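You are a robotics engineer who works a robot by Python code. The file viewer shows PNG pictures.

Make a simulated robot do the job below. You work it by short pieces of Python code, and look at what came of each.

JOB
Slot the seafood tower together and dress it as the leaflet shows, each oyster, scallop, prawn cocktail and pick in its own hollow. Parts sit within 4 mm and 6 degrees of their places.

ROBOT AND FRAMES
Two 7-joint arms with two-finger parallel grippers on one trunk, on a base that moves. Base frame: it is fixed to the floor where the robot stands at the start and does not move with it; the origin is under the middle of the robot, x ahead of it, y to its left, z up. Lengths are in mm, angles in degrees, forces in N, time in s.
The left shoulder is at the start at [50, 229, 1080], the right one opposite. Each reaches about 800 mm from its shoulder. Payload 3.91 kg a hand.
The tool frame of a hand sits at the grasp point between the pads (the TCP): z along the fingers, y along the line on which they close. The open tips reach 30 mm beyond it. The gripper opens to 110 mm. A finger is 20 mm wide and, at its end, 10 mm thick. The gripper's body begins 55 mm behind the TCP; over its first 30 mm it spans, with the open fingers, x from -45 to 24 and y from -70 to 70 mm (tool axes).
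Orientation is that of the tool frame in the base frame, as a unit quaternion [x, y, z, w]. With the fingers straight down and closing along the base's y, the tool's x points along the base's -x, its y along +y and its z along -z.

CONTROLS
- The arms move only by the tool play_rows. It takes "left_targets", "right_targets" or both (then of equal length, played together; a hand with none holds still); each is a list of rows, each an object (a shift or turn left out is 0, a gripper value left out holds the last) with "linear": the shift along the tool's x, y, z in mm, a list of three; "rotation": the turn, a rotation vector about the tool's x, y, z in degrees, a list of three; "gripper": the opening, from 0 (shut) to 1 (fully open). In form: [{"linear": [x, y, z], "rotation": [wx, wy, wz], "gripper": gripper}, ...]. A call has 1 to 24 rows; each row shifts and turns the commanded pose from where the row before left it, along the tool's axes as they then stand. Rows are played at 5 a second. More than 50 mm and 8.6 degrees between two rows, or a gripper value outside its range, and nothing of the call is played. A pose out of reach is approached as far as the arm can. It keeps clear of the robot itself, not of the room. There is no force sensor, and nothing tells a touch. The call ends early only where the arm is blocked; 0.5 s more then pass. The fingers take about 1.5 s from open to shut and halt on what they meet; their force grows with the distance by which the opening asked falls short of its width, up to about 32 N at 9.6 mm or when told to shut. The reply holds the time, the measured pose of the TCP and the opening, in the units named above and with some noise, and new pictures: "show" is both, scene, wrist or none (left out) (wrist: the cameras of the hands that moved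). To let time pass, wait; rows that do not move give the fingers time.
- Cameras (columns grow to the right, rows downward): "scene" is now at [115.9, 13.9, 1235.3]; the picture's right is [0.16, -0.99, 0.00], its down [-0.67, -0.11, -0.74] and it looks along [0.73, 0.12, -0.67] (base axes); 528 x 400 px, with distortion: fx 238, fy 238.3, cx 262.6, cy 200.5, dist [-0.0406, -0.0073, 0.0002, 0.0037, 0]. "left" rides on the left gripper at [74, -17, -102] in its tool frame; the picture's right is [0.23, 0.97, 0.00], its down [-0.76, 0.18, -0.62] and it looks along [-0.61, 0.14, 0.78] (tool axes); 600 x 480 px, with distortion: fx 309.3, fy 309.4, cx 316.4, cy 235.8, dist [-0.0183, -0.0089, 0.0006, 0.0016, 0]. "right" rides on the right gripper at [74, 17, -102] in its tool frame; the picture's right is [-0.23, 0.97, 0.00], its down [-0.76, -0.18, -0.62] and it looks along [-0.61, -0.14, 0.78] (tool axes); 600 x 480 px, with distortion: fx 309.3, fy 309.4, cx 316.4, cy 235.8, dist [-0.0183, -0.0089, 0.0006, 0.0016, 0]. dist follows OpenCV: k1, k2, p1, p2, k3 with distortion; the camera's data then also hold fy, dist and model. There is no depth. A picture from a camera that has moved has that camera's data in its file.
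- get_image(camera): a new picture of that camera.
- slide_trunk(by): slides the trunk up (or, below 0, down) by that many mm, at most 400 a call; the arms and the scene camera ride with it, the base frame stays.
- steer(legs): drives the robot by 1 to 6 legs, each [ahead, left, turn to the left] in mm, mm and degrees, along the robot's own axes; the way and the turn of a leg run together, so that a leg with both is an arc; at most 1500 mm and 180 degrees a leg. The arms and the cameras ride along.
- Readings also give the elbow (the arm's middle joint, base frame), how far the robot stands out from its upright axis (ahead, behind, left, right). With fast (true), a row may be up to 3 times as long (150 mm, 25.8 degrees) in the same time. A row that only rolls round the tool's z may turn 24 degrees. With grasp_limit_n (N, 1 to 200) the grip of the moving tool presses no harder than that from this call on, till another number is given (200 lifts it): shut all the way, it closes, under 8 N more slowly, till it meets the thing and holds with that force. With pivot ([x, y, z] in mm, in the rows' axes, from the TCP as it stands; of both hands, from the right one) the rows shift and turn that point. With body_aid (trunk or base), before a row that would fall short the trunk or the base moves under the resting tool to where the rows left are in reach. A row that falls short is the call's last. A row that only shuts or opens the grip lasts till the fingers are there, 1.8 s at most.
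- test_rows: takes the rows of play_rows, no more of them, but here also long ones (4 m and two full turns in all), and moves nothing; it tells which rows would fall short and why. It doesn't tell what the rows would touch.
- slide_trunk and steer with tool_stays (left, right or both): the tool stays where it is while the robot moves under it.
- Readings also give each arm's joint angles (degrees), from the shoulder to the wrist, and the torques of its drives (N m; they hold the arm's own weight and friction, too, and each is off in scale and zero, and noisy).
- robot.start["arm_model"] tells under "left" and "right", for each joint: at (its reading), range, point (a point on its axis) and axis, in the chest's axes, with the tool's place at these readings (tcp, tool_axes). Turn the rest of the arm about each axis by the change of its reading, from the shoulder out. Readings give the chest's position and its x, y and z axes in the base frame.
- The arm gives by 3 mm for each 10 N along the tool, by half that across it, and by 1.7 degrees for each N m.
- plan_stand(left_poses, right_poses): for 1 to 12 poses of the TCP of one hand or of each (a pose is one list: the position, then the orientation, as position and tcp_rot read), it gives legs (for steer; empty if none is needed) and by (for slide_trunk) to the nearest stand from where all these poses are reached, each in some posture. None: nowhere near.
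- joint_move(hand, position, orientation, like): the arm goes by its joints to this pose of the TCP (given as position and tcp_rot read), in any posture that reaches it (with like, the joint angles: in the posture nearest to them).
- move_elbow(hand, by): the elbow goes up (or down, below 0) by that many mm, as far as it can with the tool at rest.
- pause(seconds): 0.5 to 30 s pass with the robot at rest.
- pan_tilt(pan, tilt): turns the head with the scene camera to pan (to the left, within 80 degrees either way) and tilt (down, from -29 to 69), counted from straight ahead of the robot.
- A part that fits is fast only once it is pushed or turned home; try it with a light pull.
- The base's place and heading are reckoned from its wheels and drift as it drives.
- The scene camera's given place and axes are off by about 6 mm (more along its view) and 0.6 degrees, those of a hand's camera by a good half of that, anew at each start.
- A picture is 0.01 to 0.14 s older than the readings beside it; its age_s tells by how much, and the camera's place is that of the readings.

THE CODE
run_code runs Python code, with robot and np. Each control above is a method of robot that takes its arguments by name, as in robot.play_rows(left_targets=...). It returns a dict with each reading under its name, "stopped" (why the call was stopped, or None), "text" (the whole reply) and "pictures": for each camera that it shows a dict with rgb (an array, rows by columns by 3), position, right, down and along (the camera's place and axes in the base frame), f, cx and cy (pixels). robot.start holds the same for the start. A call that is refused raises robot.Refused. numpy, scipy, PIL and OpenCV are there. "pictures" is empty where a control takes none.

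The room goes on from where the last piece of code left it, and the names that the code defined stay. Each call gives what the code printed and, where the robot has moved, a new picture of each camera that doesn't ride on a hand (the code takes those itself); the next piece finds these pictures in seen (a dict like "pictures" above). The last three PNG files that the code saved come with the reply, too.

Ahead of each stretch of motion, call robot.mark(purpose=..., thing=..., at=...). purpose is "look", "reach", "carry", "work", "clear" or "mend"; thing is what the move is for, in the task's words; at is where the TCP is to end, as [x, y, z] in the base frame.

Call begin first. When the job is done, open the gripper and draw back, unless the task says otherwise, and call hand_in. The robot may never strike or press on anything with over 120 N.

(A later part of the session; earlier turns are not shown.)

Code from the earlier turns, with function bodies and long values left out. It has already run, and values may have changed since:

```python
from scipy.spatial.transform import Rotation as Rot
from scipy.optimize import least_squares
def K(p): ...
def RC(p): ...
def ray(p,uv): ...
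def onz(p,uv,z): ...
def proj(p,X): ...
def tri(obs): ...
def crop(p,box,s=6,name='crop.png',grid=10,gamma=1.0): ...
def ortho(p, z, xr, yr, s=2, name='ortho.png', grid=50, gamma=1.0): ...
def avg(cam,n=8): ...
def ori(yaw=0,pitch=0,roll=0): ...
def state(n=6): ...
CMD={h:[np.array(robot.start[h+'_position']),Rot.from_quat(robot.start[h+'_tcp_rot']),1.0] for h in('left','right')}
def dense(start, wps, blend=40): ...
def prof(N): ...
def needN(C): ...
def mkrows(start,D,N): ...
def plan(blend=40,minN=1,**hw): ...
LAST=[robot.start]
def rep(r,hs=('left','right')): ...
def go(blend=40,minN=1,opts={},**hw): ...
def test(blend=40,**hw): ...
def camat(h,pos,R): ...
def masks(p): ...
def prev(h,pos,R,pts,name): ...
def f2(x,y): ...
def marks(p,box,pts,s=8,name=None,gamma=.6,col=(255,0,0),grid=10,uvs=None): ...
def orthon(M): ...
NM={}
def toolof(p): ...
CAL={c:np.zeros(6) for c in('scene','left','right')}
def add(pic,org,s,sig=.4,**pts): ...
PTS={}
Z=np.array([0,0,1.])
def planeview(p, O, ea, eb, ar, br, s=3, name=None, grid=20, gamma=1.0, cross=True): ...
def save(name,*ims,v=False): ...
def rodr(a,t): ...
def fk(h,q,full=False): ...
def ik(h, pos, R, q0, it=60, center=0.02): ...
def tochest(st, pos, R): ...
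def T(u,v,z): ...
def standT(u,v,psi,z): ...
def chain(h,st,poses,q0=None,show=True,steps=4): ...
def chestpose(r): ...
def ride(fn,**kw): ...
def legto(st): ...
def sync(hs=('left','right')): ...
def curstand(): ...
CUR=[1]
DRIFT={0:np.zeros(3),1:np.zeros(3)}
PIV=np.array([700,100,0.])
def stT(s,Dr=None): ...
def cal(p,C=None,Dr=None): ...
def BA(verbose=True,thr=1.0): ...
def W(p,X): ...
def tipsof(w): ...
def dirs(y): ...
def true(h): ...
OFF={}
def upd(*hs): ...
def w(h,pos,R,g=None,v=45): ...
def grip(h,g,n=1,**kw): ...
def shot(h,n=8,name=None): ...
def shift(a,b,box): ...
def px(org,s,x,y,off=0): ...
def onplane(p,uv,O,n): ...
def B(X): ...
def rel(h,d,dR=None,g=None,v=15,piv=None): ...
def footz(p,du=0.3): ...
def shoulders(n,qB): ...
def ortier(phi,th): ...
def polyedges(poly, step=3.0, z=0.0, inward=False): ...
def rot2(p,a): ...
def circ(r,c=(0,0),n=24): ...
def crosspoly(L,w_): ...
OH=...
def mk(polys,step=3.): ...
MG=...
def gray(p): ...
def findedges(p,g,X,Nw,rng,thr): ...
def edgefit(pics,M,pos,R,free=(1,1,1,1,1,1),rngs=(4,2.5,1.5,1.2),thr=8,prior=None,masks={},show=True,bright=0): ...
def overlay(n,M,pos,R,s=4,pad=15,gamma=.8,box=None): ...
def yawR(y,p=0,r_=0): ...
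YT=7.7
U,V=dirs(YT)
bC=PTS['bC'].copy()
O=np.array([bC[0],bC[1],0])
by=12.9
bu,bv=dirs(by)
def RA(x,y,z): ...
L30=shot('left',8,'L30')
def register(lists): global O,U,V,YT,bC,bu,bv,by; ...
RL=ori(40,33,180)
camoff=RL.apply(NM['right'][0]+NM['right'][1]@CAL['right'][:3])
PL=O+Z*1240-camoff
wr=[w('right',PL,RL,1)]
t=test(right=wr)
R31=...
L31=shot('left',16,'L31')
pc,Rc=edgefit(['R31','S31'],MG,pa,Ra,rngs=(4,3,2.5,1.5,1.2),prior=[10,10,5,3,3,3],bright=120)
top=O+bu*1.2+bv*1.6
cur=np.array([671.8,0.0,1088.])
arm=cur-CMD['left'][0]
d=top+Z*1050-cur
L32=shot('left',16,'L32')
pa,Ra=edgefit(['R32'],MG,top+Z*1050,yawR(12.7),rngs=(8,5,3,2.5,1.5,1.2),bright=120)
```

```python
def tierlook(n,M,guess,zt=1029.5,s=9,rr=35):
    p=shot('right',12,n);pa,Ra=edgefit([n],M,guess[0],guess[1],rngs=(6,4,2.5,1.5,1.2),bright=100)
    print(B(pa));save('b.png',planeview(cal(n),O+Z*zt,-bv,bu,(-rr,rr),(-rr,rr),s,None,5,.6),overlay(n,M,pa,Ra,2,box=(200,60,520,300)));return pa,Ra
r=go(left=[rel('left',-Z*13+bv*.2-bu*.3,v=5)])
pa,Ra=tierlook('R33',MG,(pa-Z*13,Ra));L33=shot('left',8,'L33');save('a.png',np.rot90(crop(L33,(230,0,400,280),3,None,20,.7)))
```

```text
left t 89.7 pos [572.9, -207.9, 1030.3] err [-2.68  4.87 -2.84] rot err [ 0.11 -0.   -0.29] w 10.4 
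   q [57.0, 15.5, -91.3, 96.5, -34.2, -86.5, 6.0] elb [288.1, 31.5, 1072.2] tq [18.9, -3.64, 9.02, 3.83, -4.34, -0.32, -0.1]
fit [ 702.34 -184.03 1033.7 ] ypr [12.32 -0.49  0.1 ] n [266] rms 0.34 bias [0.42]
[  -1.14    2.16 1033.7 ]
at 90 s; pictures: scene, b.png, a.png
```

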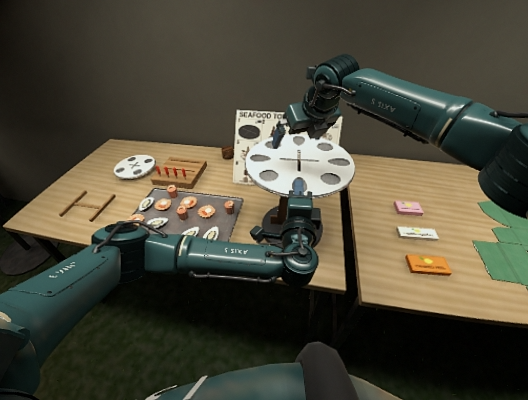

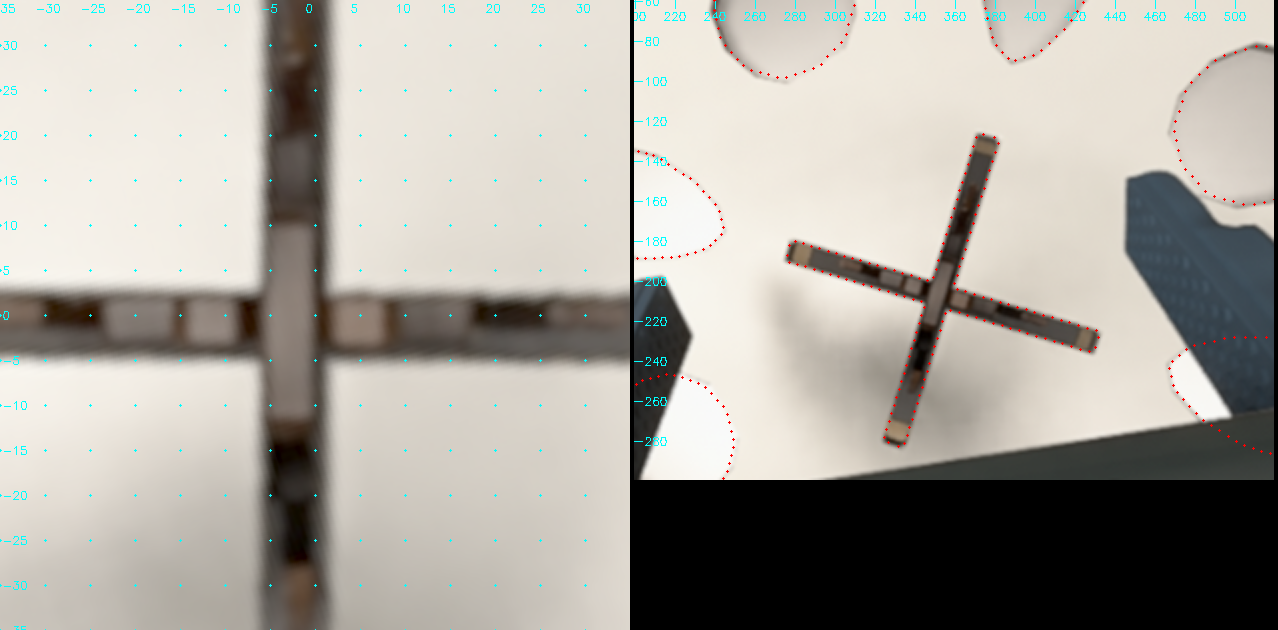

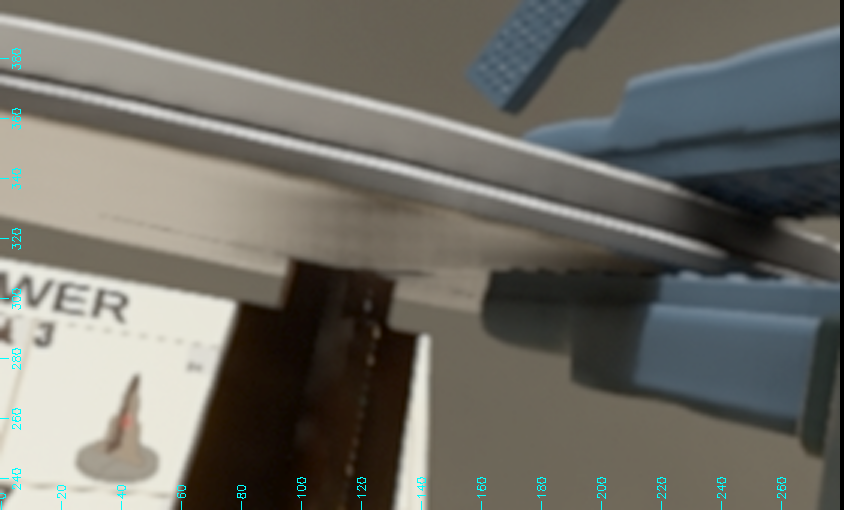

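```python
r=go(blend=2,left=[rel('left',-Z*5+bv*.4+bu*.7,v=6),rel('left',-Z*65+bv*.4+bu*.7,v=11)])
pa,Ra=tierlook('R34',MG,(pa-Z*65,Ra),zt=965)
```

```text
left t 91.8 pos [572.7, -208.1, 964.8] err [-3.48  4.12 -3.34] rot err [-0.   -0.01 -0.4 ] w 10.4 
   q [52.3, 13.4, -95.2, 86.9, -39.5, -83.6, 14.3] elb [278.8, 17.2, 1046.1] tq [18.44, -3.78, 8.48, 4.29, -4.14, -1.13, -0.19]
fit [ 701.84 -183.33  967.07] ypr [12.   -0.75 -0.22] n [275] rms 0.5 bias [0.71]
[ -1.48   2.95 967.07]
at 92 s; pictures: scene, b.png
```

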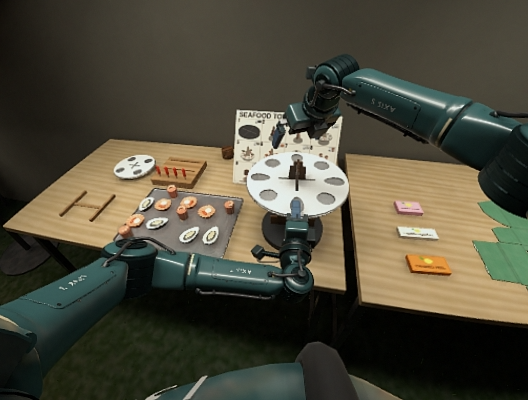

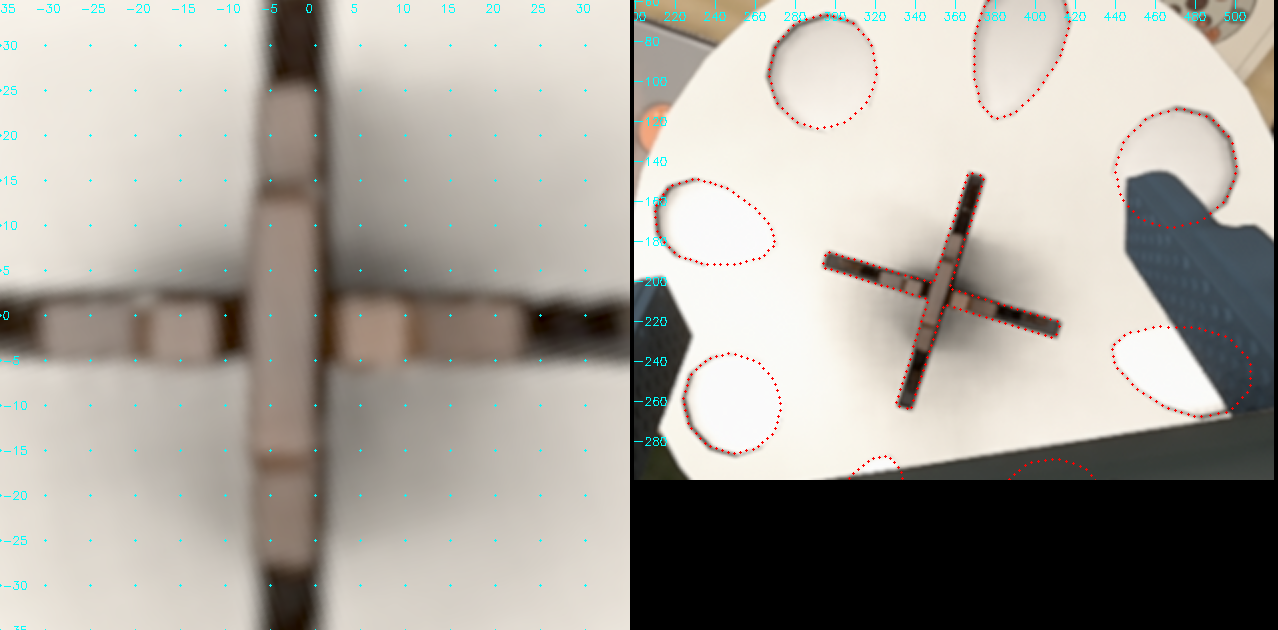

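```python
arm=bu*133
r=go(blend=2,left=[rel('left',-Z*15-bv*.4+bu*.7,Z*.3+bv*.3,v=9,piv=arm),rel('left',-Z*53-bv*.4+bu*.7,Z*.3+bv*.3,v=10,piv=arm)])
pa,Ra=tierlook('R35',MG,(pa-Z*53,Ra),zt=912,s=6,rr=60)
```

```text
left t 93.7 pos [573.1, -211.3, 910.4] err [-4.    1.84 -5.43] rot err [-0.01  0.26 -0.13] w 10.4 
   q [47.8, 9.7, -96.5, 76.1, -43.5, -81.0, 20.8] elb [270.0, -4.2, 1026.4] tq [19.3, -4.41, 7.58, 3.78, -4.04, -1.2, -0.12]
fit [ 702.55 -183.84  912.73] ypr [12.68 -0.19 -0.35] n [253] rms 0.45 bias [0.72]
[ -0.9    2.3  912.73]
at 94 s; pictures: scene, b.png
```

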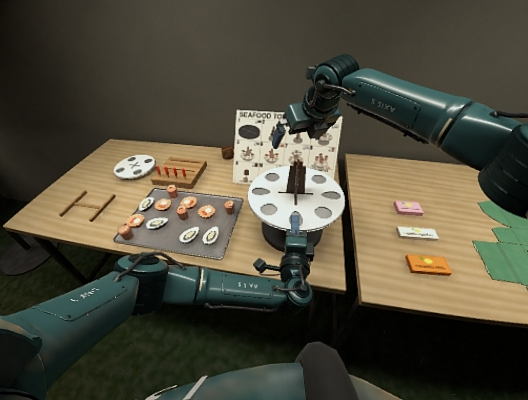

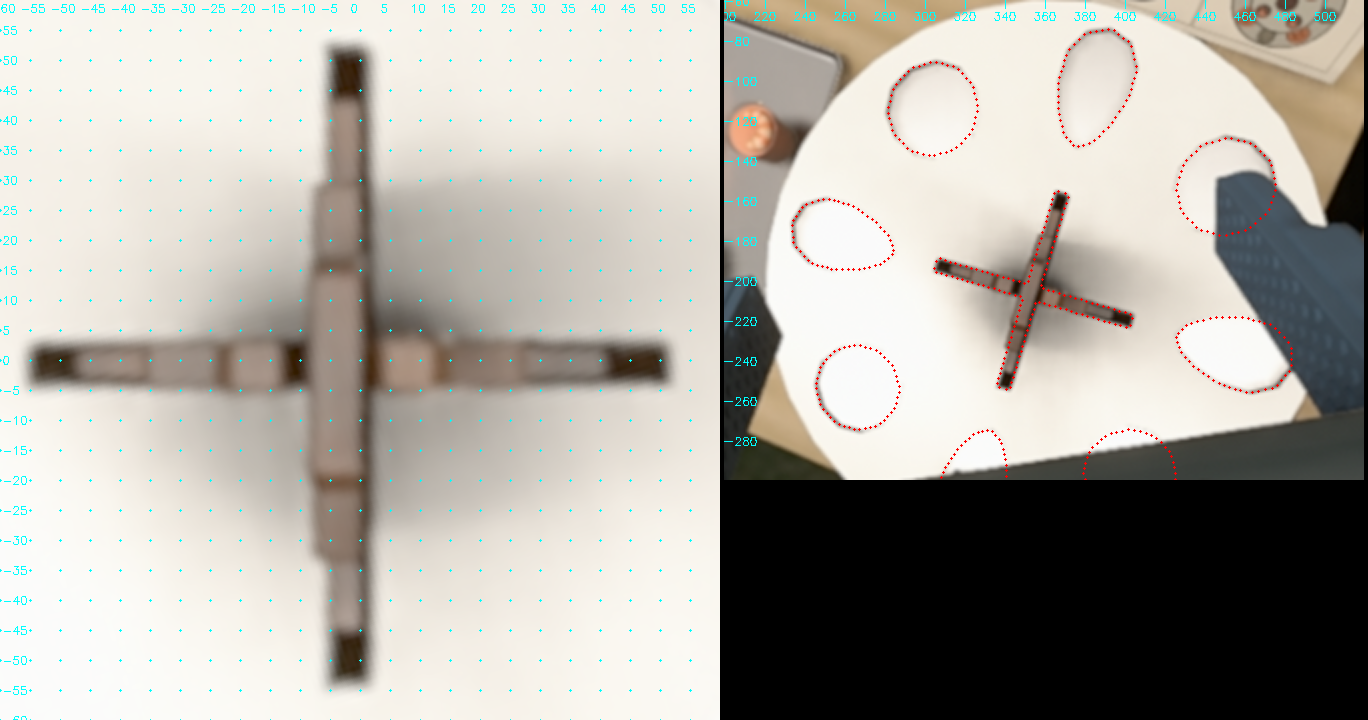

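```python
wp=[rel('left',-Z*88+bv*.4+bu*.4,v=12)]
t=test(left=[rel('left',-Z*104,v=12)])
if 'every row' in t['text']:
    r=go(left=wp)
    pa,Ra=tierlook('R36',MG,(pa-Z*88,Ra),zt=825,s=6,rr=60);L36=shot('left',8,'L36');save('a.png',np.rot90(crop(L36,(200,0,400,300),3,None,20,.6)))
```

```text
10 every row is in reach
left t 95.8 pos [574.8, -209.6, 825.2] err [-2.61  3.06 -2.63] rot err [ 0.07  0.1  -0.3 ] w 10.4 
   q [41.6, 2.3, -98.7, 55.0, -49.8, -75.4, 33.8] elb [249.1, -43.9, 993.9] tq [18.45, -4.77, 5.36, 3.55, -3.38, -2.26, -0.15]
fit [ 703.44 -183.54  827.89] ypr [12.62 -0.28 -0.59] n [217] rms 0.27 bias [0.82]
[  0.04   2.4  827.89]
at 96 s; pictures: scene, b.png, a.png
```

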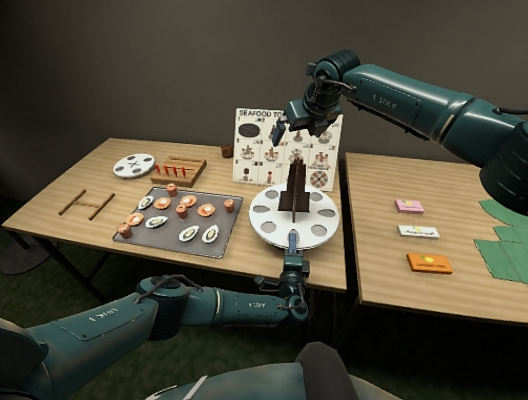

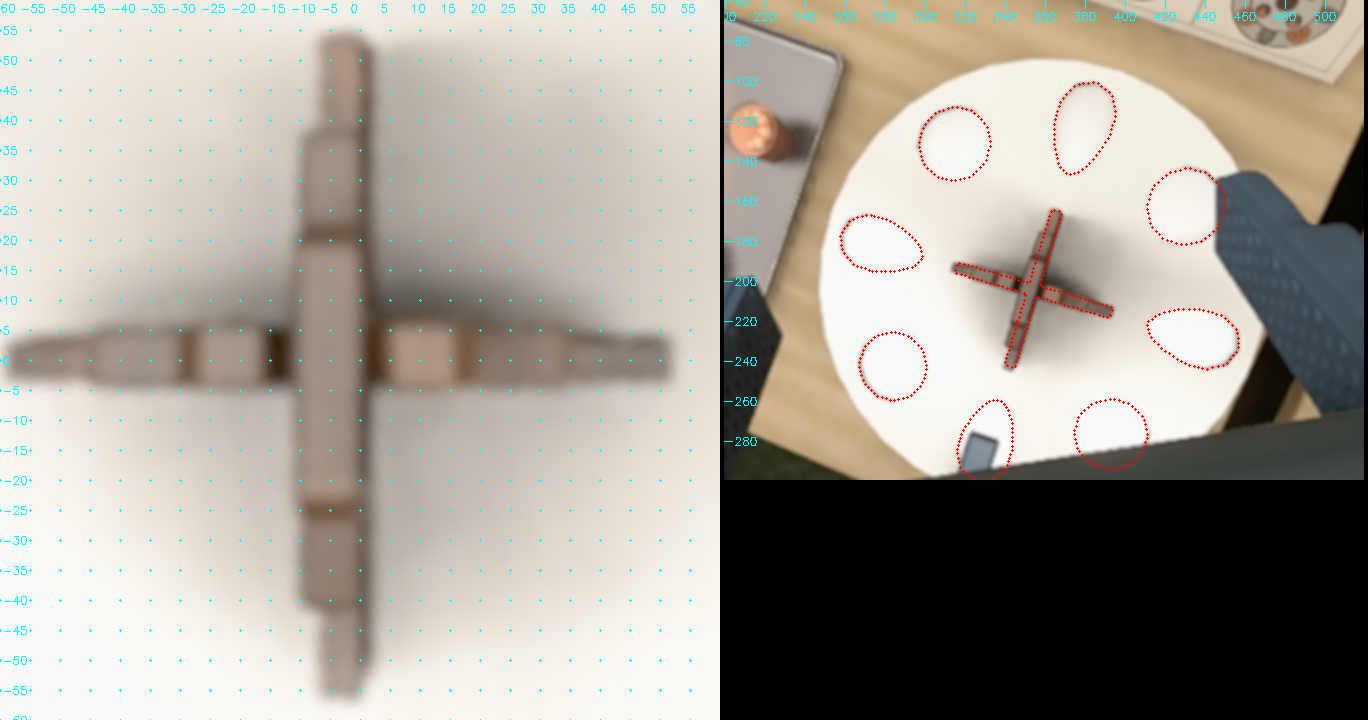

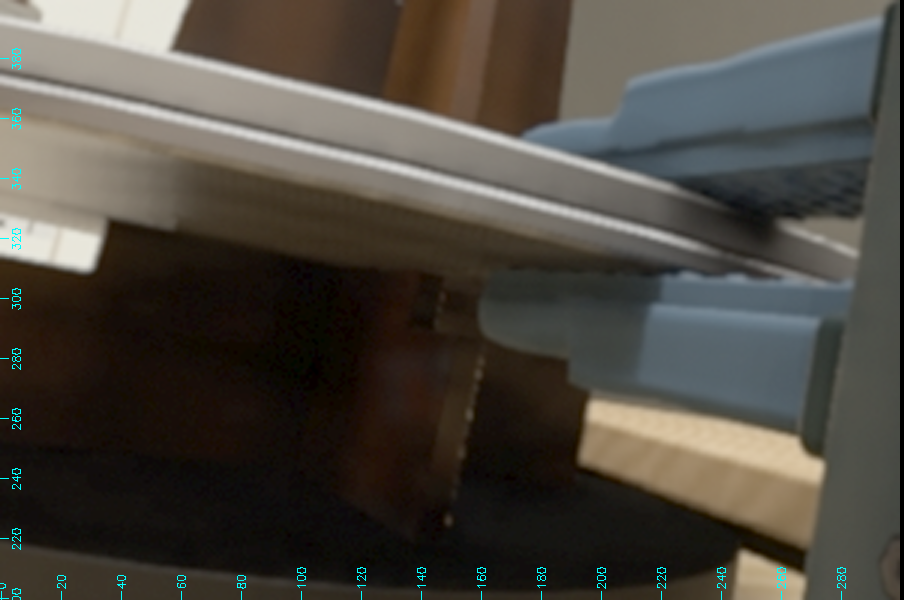

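```python
r=go(left=[rel('left',-Z*15.5-bu*.4,bv*.6,v=5)])
pa,Ra=tierlook('R37',MG,(pa-Z*12,Ra),zt=818,s=6,rr=60);L37=shot('left',8,'L37');save('a.png',np.rot90(crop(L37,(200,0,400,300),3,None,20,.6)))
```

```text
left t 97.1 pos [574.0, -210.1, 813.6] err [-3.02  2.65  1.27] rot err [ 0.54 -1.49 -0.18] w 10.4 
   q [40.4, -0.3, -99.3, 48.7, -51.7, -74.5, 37.3] elb [245.6, -58.4, 990.8] tq [12.56, -4.37, 2.84, 1.86, -1.32, -0.45, -0.11]
fit [ 703.86 -184.53  818.82] ypr [12.54 -0.99 -0.5 ] n [206] rms 0.27 bias [0.79]
[  0.23   1.34 818.82]
at 97 s; pictures: scene, b.png, a.png
```

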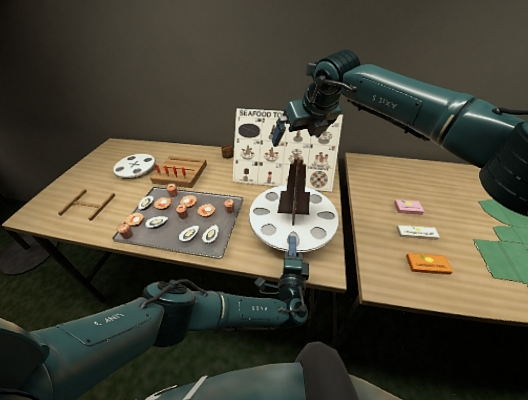

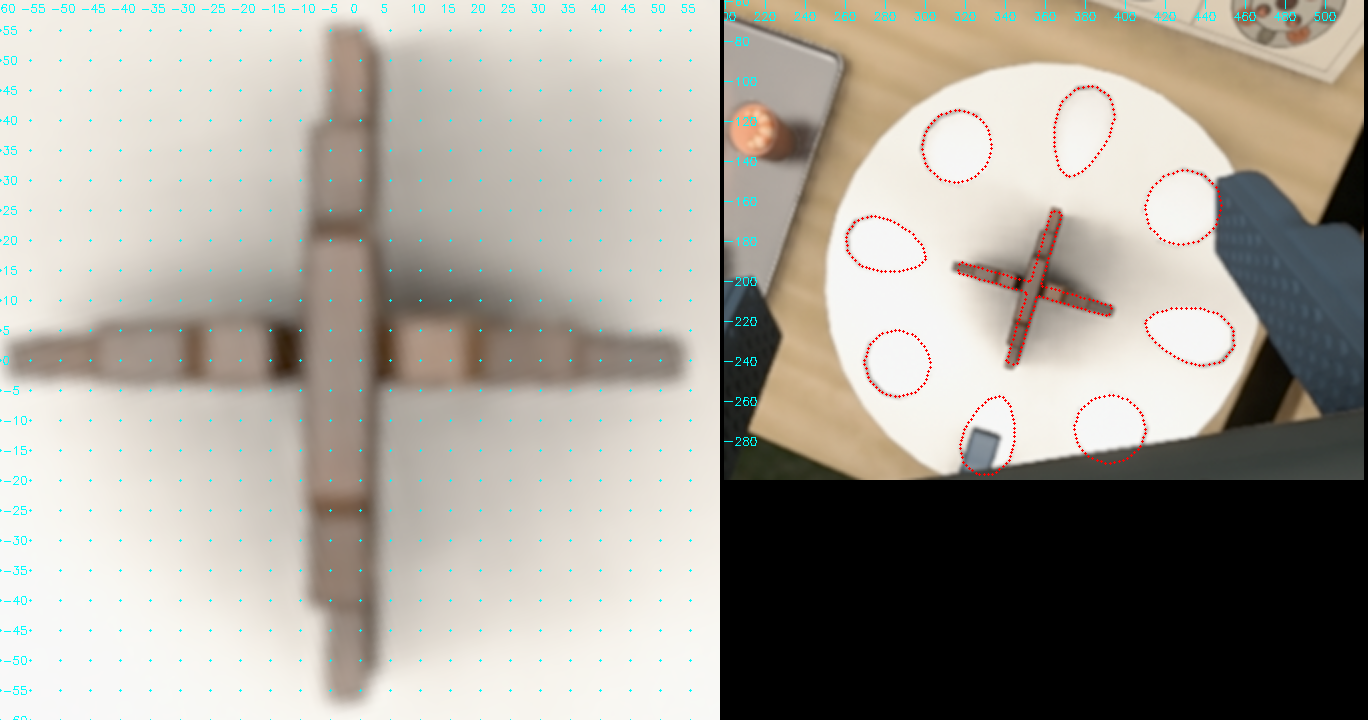

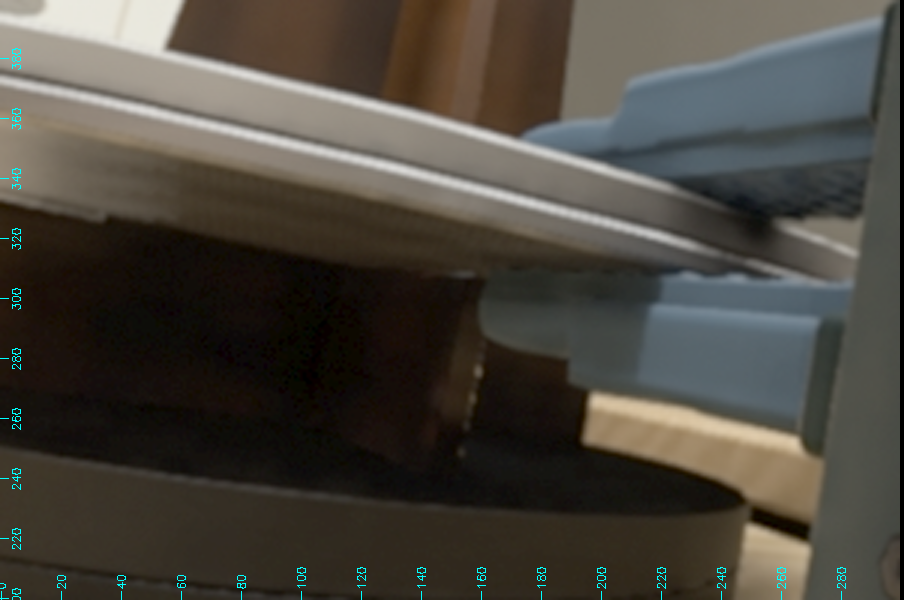

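```python
robot.mark(purpose='clear',thing='large tier',at=[float(a) for a in CMD['left'][0]-bu*65])
r=go(left=[rel('left',-Z*1,g=.22,v=5)],minN=3)
r=go(left=[rel('left',-bu*65-Z*1,g=.3,v=22)])
R38=shot('right',16,'R38');S38=shot('scene',24,'S38');L38=shot('left',16,'L38')
pT,RT=edgefit(['R38','S38'],MG,pa,yawR(12.5),rngs=(3,2.5,1.5,1.2),bright=100);print(B(pT))
save('a.png',np.rot90(crop(L38,(180,0,420,300),3,None,20,.6)),crop(R38,(0,0,300,240),3,None,20,.9))
Tc=lambda k:(round(PTS[k]@U,1),round(PTS[k]@V,1))
print({k:Tc(k) for k in['o1','o2','o3','o4','s1','s2','s3','s4','bC','sC']})
save('b.png',planeview(cal('R29'),[0,0,769],-V,U,(-350,110),(490,790),3,None,20,1.),planeview(cal('S2'),[0,0,769],-V,U,(-350,110),(490,790),3,None,20,1.),v=True)
```

```text
left t 98.9 pos [575.1, -210.0, 808.6] err [-1.92  2.75 -2.73] rot err [-0.09  0.06 -0.19] w 24.4 
   q [40.2, -0.1, -98.8, 49.2, -50.7, -73.6, 36.8] elb [246.2, -57.3, 991.6] tq [11.41, -3.63, 3.15, 2.59, -0.86, -0.7, -0.19]
left t 100.2 pos [509.8, -223.3, 807.9] err [-3.81  3.74 -2.43] rot err [-0.1   0.17 -0.3 ] w 32.4 
   q [36.6, 4.5, -101.7, 62.9, -51.7, -83.5, 32.1] elb [228.5, -36.0, 977.6] tq [9.65, -3.62, 3.15, 2.76, -0.97, -0.57, -0.13]
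fit [ 704.69 -183.27  818.27] ypr [12.64  0.31  0.01] n [219, 400] rms 0.25 bias [0.73 0.07]
[  1.32   2.39 818.27]
{'o1': (np.float64(579.0), np.float64(-12.7)), 'o2': (np.float64(567.2), np.float64(61.1)), 'o3': (np.float64(597.7), np.float64(201.7)), 'o4': (np.float64(683.5), np.float64(296.1)), 's1': (np.float64(690.1), np.float64(38.9)), 's2': (np.float64(718.5), np.float64(138.3)), 's3': (np.float64(697.7), np.float64(225.8)), 's4': (np.float64(592.6), np.float64(280.5)), 'bC': (np.float64(673.6), np.float64(-276.2)), 'sC': (np.float64(917.3), np.float64(499.5))}
at 100 s; pictures: scene, a.png, b.png
```

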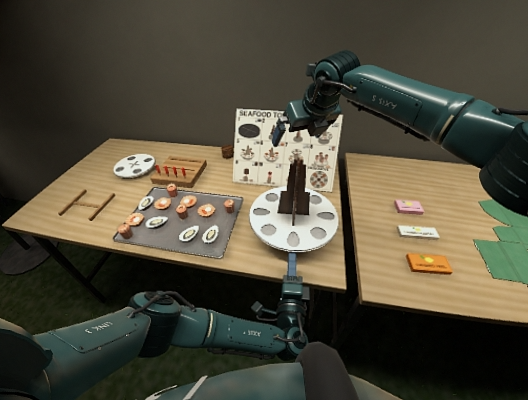

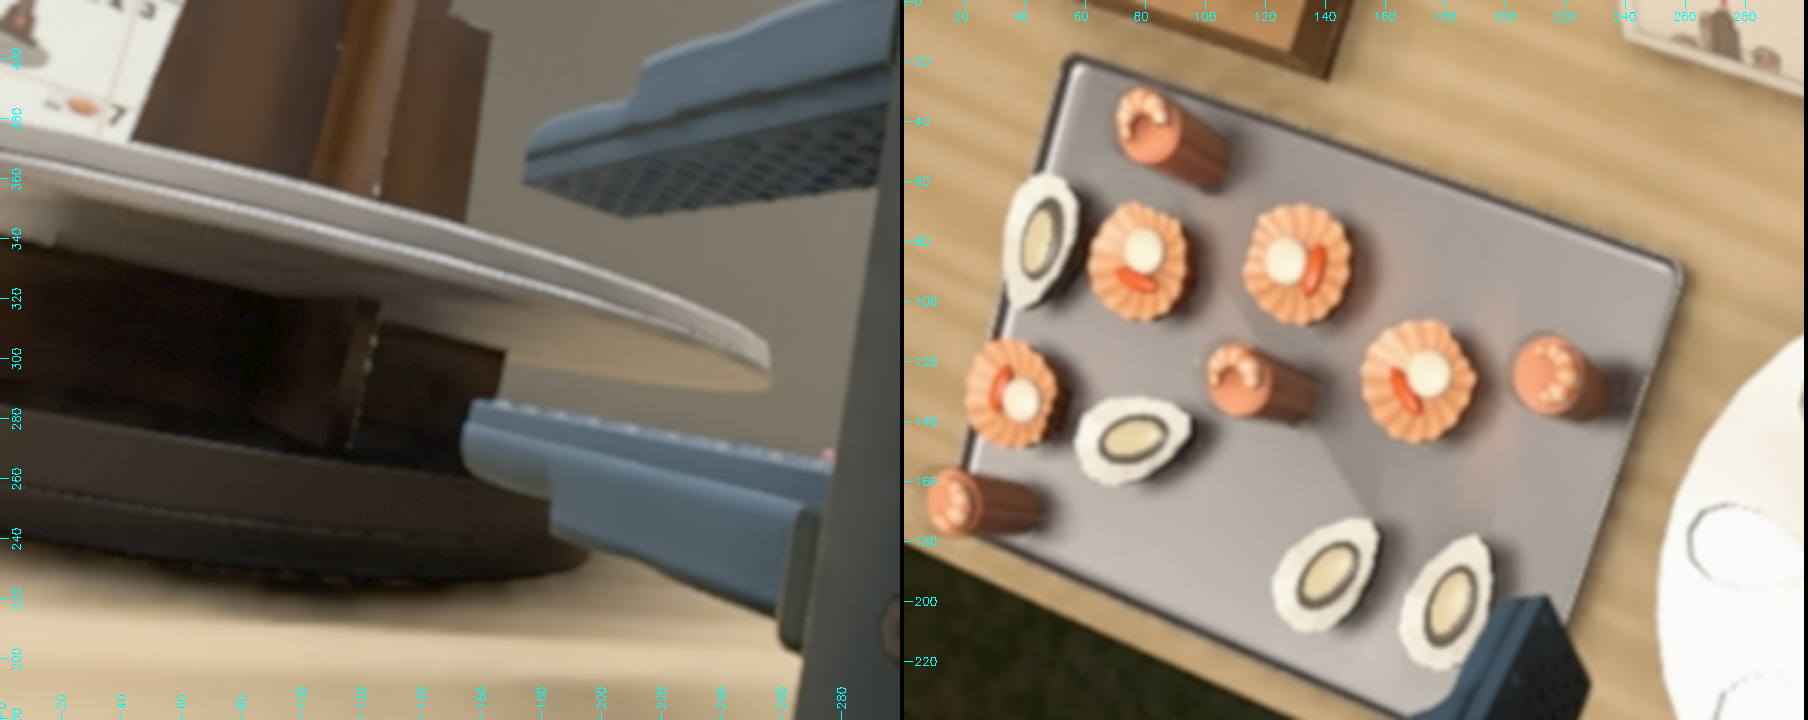

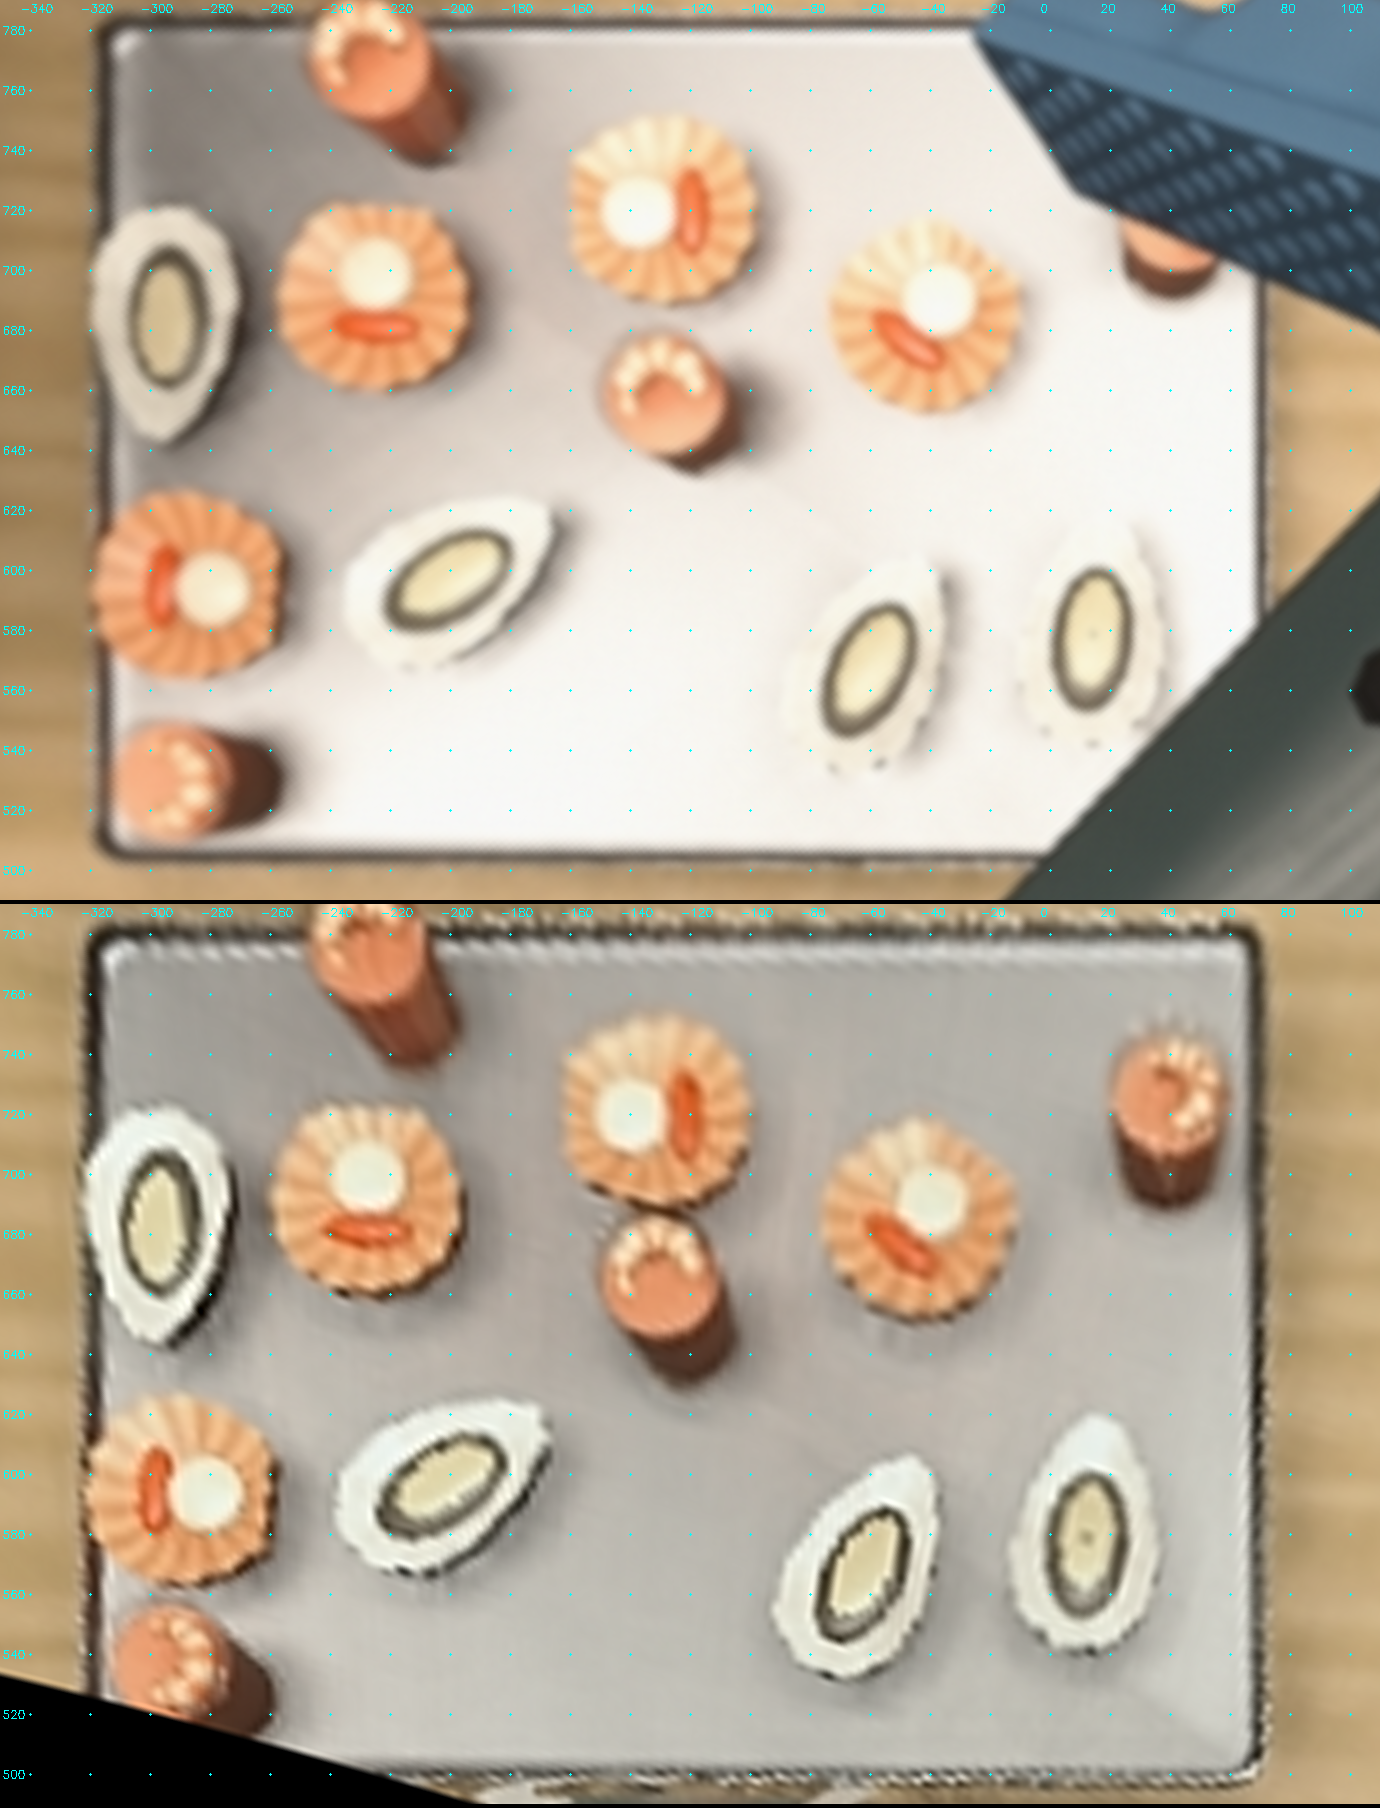

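```python
TC=pT.copy();ty=12.6;tu,tv=dirs(ty);O=np.array([TC[0],TC[1],0]);by=ty;bu,bv=tu,tv;bC=np.array([TC[0],TC[1],772.6])
def hol(a,r,z): return O+dirs(ty+a)[0]*r+Z*z
TOWER=np.array([O+dirs(ty+a)[0]*rr*f+Z*z for z,rr in[(830,52),(860,49),(890,47),(912,45),(940,27),(980,24),(1012,22),(1029,12)] for a in(0,90,180,270) for f in(.5,1)])
def segd(P,a,b):
    d=b-a;t=np.clip((P-a)@d/(d@d),0,1);return np.linalg.norm(P-a-t[:,None]*d,axis=1).min()
def armclear(h,st,q,P=None):
    P=TOWER if P is None else P
    p,R,Ps,As=fk(h,q,True);Rz=Rot.from_euler('z',st[2],degrees=True);f=lambda x:Rz.apply(x)+[st[0],st[1],st[3]]
    el,wr=f(Ps[3]),f(Ps[5]);return min(segd(P,el,wr)-50,segd(P,wr-Rz.apply(As[5])*25,wr+Rz.apply(As[5])*25)-48)
def handclear(h,pos,R,w_=60,P=None):
    P=TOWER if P is None else P;Q=R.inv().apply(P-pos);out=[]
    def bx(lo,hi): d=np.maximum(np.maximum(np.array(lo)-Q,Q-np.array(hi)),0);return np.linalg.norm(d,axis=1).min()
    sg=-1 if h=='left' else 1
    return min(bx([-24,-55,-104],[24,55,-55]),bx([-46,-25,-104],[-24,25,-65]),bx([-10,w_/2,-55],[10,w_/2+15,29]),bx([-10,-w_/2-15,-55],[10,-w_/2,29]),np.linalg.norm(Q-[82,19*sg,-113],axis=1).min()-28,segd(Q,np.array([0,0,-104.]),np.array([0,0,-165.]))-42,segd(Q,np.array([0,0,-130.]),np.array([82,19*sg,-125.]))-12)
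SEED={'left':[np.array([90,50,-90,80,85,-85,0.])],'right':[np.array([95,40,-90,80,-90,85,-60.]),np.array([95,40,-90,80,90,-85,60.])]}
def ev(h,st,pos,R,fam=0):
    pc,Rc=tochest(st,pos,R);best=None
    for q7 in(-100,0,100):
        s=SEED[h][fam].copy();s[6]=q7;q,e,mg,el=ik(h,pc,Rc,s,it=30)
        if best is None or (e>2,-mg)<(best[1]>2,-best[2]): best=(q,e,mg)
        if e<2 and mg>15:break
    q,e,mg=best
    return f'e{e:4.0f} m{mg:3.0f} q4 {q[3]:3.0f} q7 {q[6]:4.0f} arm {armclear(h,st,q):4.0f} hand {handclear(h,pos,R):4.0f}'
for cand in[(228,5,-33,1160),(225,-15,-28,1160),(215,-10,-15,1160)]:
    st=standT(*cand);print(cand)
    for h,n,pos,R,fam in[('left','far',hol(0,114,850),ori(ty+180),0),('left','left',hol(90,114,850),ori(ty-90),0),('left','near',hol(180,114,850),ori(ty),0),('left','farleft',hol(45,109,850),ori(ty+225),0),
        ('left','o4',T(691,295,790),ori(YT+179),0),('left','o3',T(592,207,790),ori(YT-56),0),
        ('right','near',hol(180,114,850),ori(ty),0),('right','rightflip',hol(270,114,850),ori(ty+90),1),('right','right in',hol(270,118,850),ori(ty+90,20,180),0),('right','far',hol(0,114,850),ori(ty+180),0),('right','o1',T(571,-13,790),ori(YT-4),0),('right','o1flip',T(571,-13,790),ori(YT-4),1),('right','o2',T(560,63,790),ori(YT-23),0)]:
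        print('  ',h,f'{n:10s}',ev(h,st,pos,R,fam))
```

```text
(228, 5, -33, 1160)
   left far        e   0 m 24 q4  32 q7 -111 arm   27 hand   23
   left left       e   0 m 34 q4  95 q7   15 arm   45 hand   23
   left near       e   0 m 26 q4  78 q7  114 arm   27 hand   23
   left farleft    e   0 m 34 q4  72 q7  -47 arm   32 hand   32
   left o4         e   0 m 31 q4 113 q7 -132 arm  464 hand  462
   left o3         e   0 m  9 q4 135 q7   28 arm  398 hand  385
   right near       e   0 m 28 q4  96 q7 -144 arm   37 hand   23
   right rightflip  e   0 m 30 q4  45 q7  -90 arm   25 hand   23
   right right in   e   0 m  8 q4  10 q7 -116 arm   94 hand   31
   right far        e  74 m  9 q4  22 q7    2 arm  -27 hand   23
   right o1         e   0 m  6 q4  76 q7 -111 arm  149 hand  172
   right o1flip     e   0 m  7 q4  76 q7   66 arm  155 hand  172
   right o2         e  81 m  1 q4  68 q7  -91 arm  172 hand  251
(225, -15, -28, 1160)
   left far        e   0 m 17 q4  23 q7 -117 arm   28 hand   23
   left left       e   0 m 34 q4  93 q7   11 arm   46 hand   23
   left near       e   0 m 23 q4  78 q7  112 arm   27 hand   23
   left farleft    e   0 m 34 q4  69 q7  -50 arm   31 hand   32
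   left o4         e   0 m 35 q4 109 q7 -137 arm  463 hand  462
   left o3         e   0 m 12 q4 132 q7   21 arm  398 hand  385
   right near       e   0 m 34 q4 101 q7 -138 arm   34 hand   23
   right rightflip  e   0 m 35 q4  56 q7  -82 arm   25 hand   23
   right right in   e   0 m 33 q4  40 q7 -100 arm   92 hand   31
   right far        e  37 m  9 q4  21 q7    4 arm  -24 hand   23
   right o1         e   0 m  8 q4  77 q7 -107 arm  134 hand  172
   right o1flip     e   0 m  9 q4  77 q7   71 arm  141 hand  172
   right o2         e  72 m  1 q4  67 q7  -87 arm  159 hand  251
(215, -10, -15, 1160)
   left far        e  70 m  6 q4  24 q7 -117 arm    9 hand   23
   left left       e   0 m 29 q4  74 q7   -0 arm   46 hand   23
   left near       e   0 m  5 q4  59 q7   98 arm   25 hand   23
   left farleft    e   0 m 16 q4  41 q7  -67 arm   28 hand   32
   left o4         e   0 m 33 q4 100 q7 -139 arm  462 hand  462
   left o3         e   0 m 21 q4 123 q7   14 arm  397 hand  385
   right near       e   0 m 33 q4 111 q7 -132 arm   32 hand   23
   right rightflip  e   0 m 36 q4  72 q7  -74 arm   26 hand   23
   right right in   e   0 m 37 q4  61 q7  -91 arm   92 hand   31
   right far        e   0 m 26 q4  33 q7   10 arm  -17 hand   23
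   right o1         e   0 m 21 q4  87 q7  -97 arm  101 hand  172
   right o1flip     e   0 m 23 q4  87 q7   80 arm  107 hand  172
   right o2         e   0 m  9 q4  77 q7  -76 arm  122 hand  251
at 100 s; pictures: none, as the robot has not moved
```

```python
OT=(np.array(OH)-[106.55,0])*1.33   # tip towards -x
def ell(a,b,n=24): t=np.arange(n)*2*np.pi/n;return np.c_[a*np.cos(t),b*np.sin(t)]
def cat(*E): return np.vstack([e[0] for e in E]),np.vstack([e[1] for e in E])
MOo=polyedges(OT,3,0,True);MOr=polyedges(ell(23.8,13),3,0)
MO=cat(MOo,MOr)
OY={'o1':(579,-13.5,-4),'o2':(567,60,-23),'o3':(596,201,-56),'o4':(683,295,179)}
FO={}
ims=[]
for k,(u,v,a) in OY.items():
    pics=['R20','L20','R29','R38','R30'] if k in('o3','o4') else ['R3','L20','R38','R30','S2']
    print(k);FO[k]=edgefit(pics,MOr,T(u,v,769),yawR(YT+a+180),free=(1,1,1,0,0,1),rngs=(3,2,1.5))
    edgefit(pics,MOo,T(u,v,769),yawR(YT+a+180),free=(1,1,1,0,0,1),rngs=(3,2,1.5))
save('a.png',overlay('R20',MO,*FO['o3'],7),overlay('L20',MO,*FO['o2'],7),overlay('R3',MO,*FO['o1'],7))
c=cal('R3');X=FO['o1'][0].copy();X[2]=0;d=X-c['position'];d[2]=0;d/=np.linalg.norm(d)
Xc=T(704,-40,0);dc=Xc-c['position'];dc[2]=0;dc/=np.linalg.norm(dc)
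save('b.png',planeview(c,Xc,np.cross(dc,Z),Z,(-40,40),(735,835),7,None,5,.9),planeview(cal('R20'),T(752,211,0),np.cross(dirs(YT+40)[0],Z),Z,(-40,40),(735,835),7,None,5,.9),planeview(c,T(0,-69,0),U,Z,(560,620),(735,790),7,None,5,.9))
```

```text
o1
fit [573.62  63.68 769.56] ypr [-178.4    0.     0. ] n [28, 0, 40, 40, 40] rms 0.55 bias [ 0.34  0.    0.37 -0.18  0.39]
fit [576.27  64.01 771.73] ypr [-179.06    0.      0.  ] n [66, 0, 66, 66, 66] rms 0.49 bias [-0.28  0.    0.23  0.18  0.14]
o2
fit [553.78 137.57 766.8 ] ypr [158.11   0.     0.  ] n [22, 30, 40, 40, 40] rms 0.63 bias [-0.99 -0.16  0.49  0.39  0.45]
fit [556.32 135.7  771.6 ] ypr [160.54   0.     0.  ] n [65, 24, 66, 66, 66] rms 0.59 bias [-0.25 -0.53  0.25  0.55  0.3 ]
o3
fit [564.68 280.12 767.2 ] ypr [130.99   0.     0.  ] n [40, 26, 35, 40, 40] rms 0.54 bias [ 0.68 -0.66 -0.01  0.22  0.28]
fit [566.01 277.62 770.96] ypr [130.15   0.     0.  ] n [65, 38, 54, 66, 66] rms 0.66 bias [ 0.11 -1.    0.07  0.22  0.23]
o4
fit [638.86 378.85 772.57] ypr [5.29 0.   0.  ] n [37, 7, 40, 40, 17] rms 0.61 bias [ 0.63 -0.33  0.26  0.43 -0.6 ]
fit [636.47 379.87 773.97] ypr [5.54 0.   0.  ] n [63, 33, 65, 64, 23] rms 0.66 bias [ 0.04 -0.97  0.06  0.11  0.36]
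at 100 s; pictures: a.png, b.png
```

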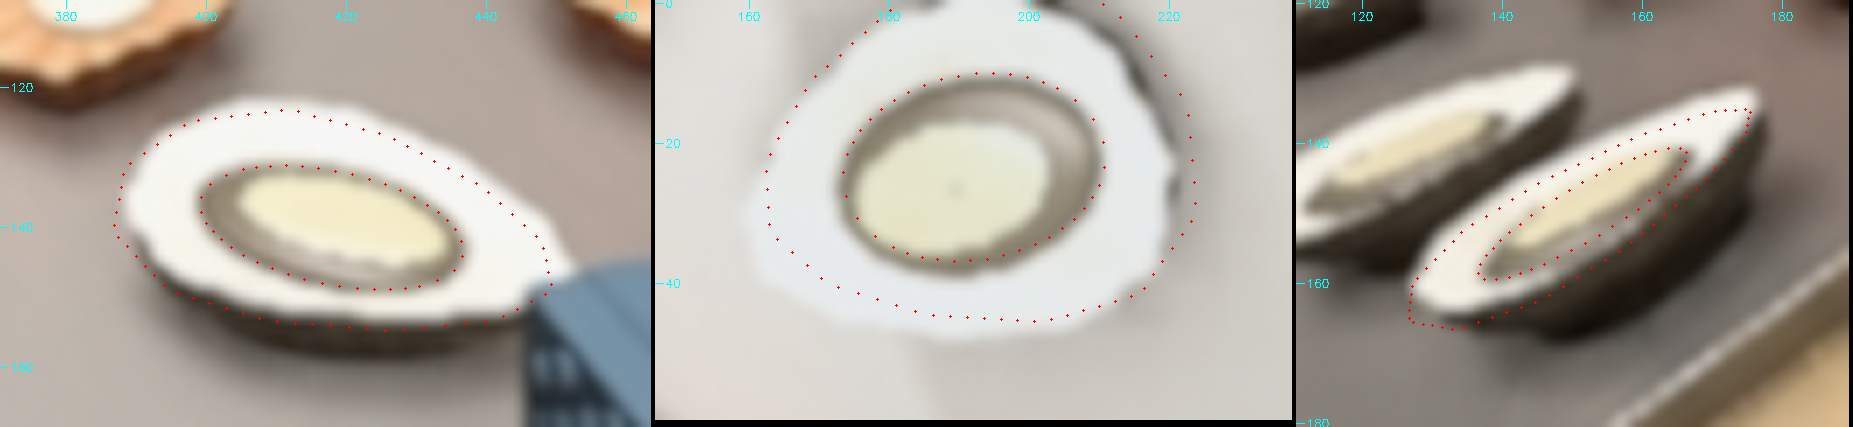

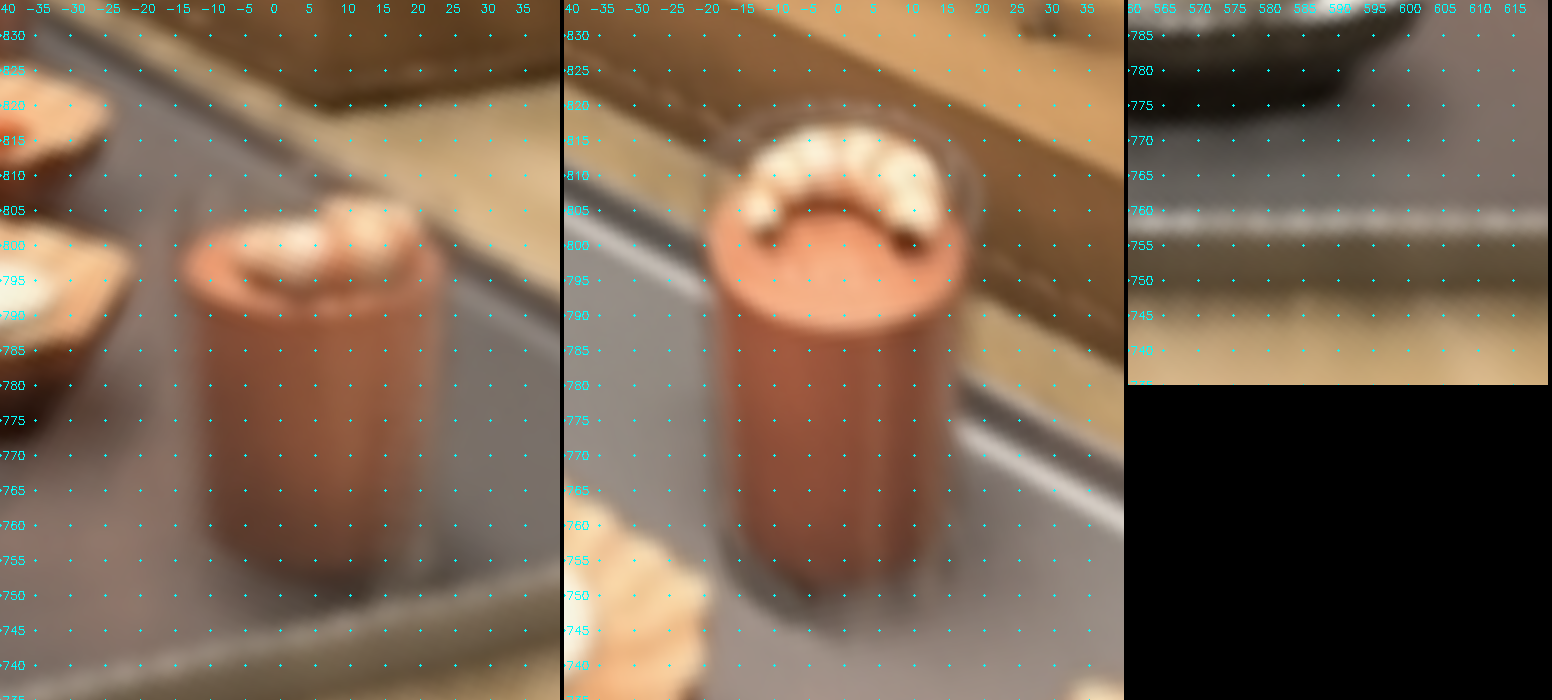

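```python
MO=cat(MOo,(MOr[0]+[1.5,0,-2.0],MOr[1]))
st=curstand();hu,hv=dirs(st[2]);C0=np.array([st[0],st[1],0])
OFF['left']=(np.array([-2,2.,0]),Rot.identity())
wl=[w('left',RA(420,130,900),ortier(st[2]+15,35),.5),w('left',RA(275,275,1020),ori(st[2]-30),.6)]
t=test(blend=80,left=wl)
if 'every row' in t['text']:
    robot.mark(purpose='reach',thing='oyster',at=[float(a) for a in T(571,-13,792)])
    r=go(blend=80,left=wl)
    F1=standT(172,-30,-3,1230);lg=legto(F1);print(lg)
    r=ride(robot.steer,legs=[lg])
    CUR[0]=4;DRIFT[4]=np.zeros(3)
    S39=shot('scene',16,'S39');R39=shot('right',8,'R39');L39=shot('left',8,'L39')
    allp=np.array([PTS[k] for k in PTS if k[0] in 'losrp'])
    save('a.png',marks(cal('S39'),(60,130,528,380),np.vstack([allp,TC+RT.apply(MG[0][::3])]),3,None,.8,grid=20))
    save('b.png',marks(cal('R39'),(0,0,600,330),allp,2,None,.8,grid=20))
```

```text
15 every row is in reach
left t 103.9 pos [262.6, 14.7, 1016.6] err [-2.14  4.17 -3.4 ] rot err [0.02 0.11 0.01] w 65.2 
   q [35.7, 76.9, -38.8, 143.2, 81.7, -97.0, 30.9] elb [64.8, 235.8, 1173.9] tq [5.46, 5.01, 4.46, 0.45, 0.01, -0.09, -0.17]
[173.40772342308364, 277.14741523250734, -4.396358276616182]
left t 106.8 pos [420.6, 299.9, 1018.8] err [-1.83  4.31 -3.4 ] rot err [-0.11  0.03  0.22] w 65.2 
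   q [35.7, 76.9, -38.9, 143.1, 81.7, -97.0, 30.8] elb [236.7, 534.2, 1175.6] tq [5.69, 4.92, 4.58, 0.69, 0.04, -0.01, -0.18]
right t 106.8 pos [834.2, 75.7, 1113.8] err [-0.8  -2.02  5.07] rot err [-0.08 -0.49 -0.03] w 109.8 
   q [93.5, 5.1, -87.6, 51.6, -98.4, 62.3, 17.4] elb [546.0, -206.6, 1253.2] tq [16.28, 1.07, 7.07, 0.73, -0.07, -0.45, 0.14]
[168.0, -2.8, 4.6] [170.0, 1.3, 1230.9] [-452.0, 51.0]
at 107 s; pictures: scene, a.png, b.png
```

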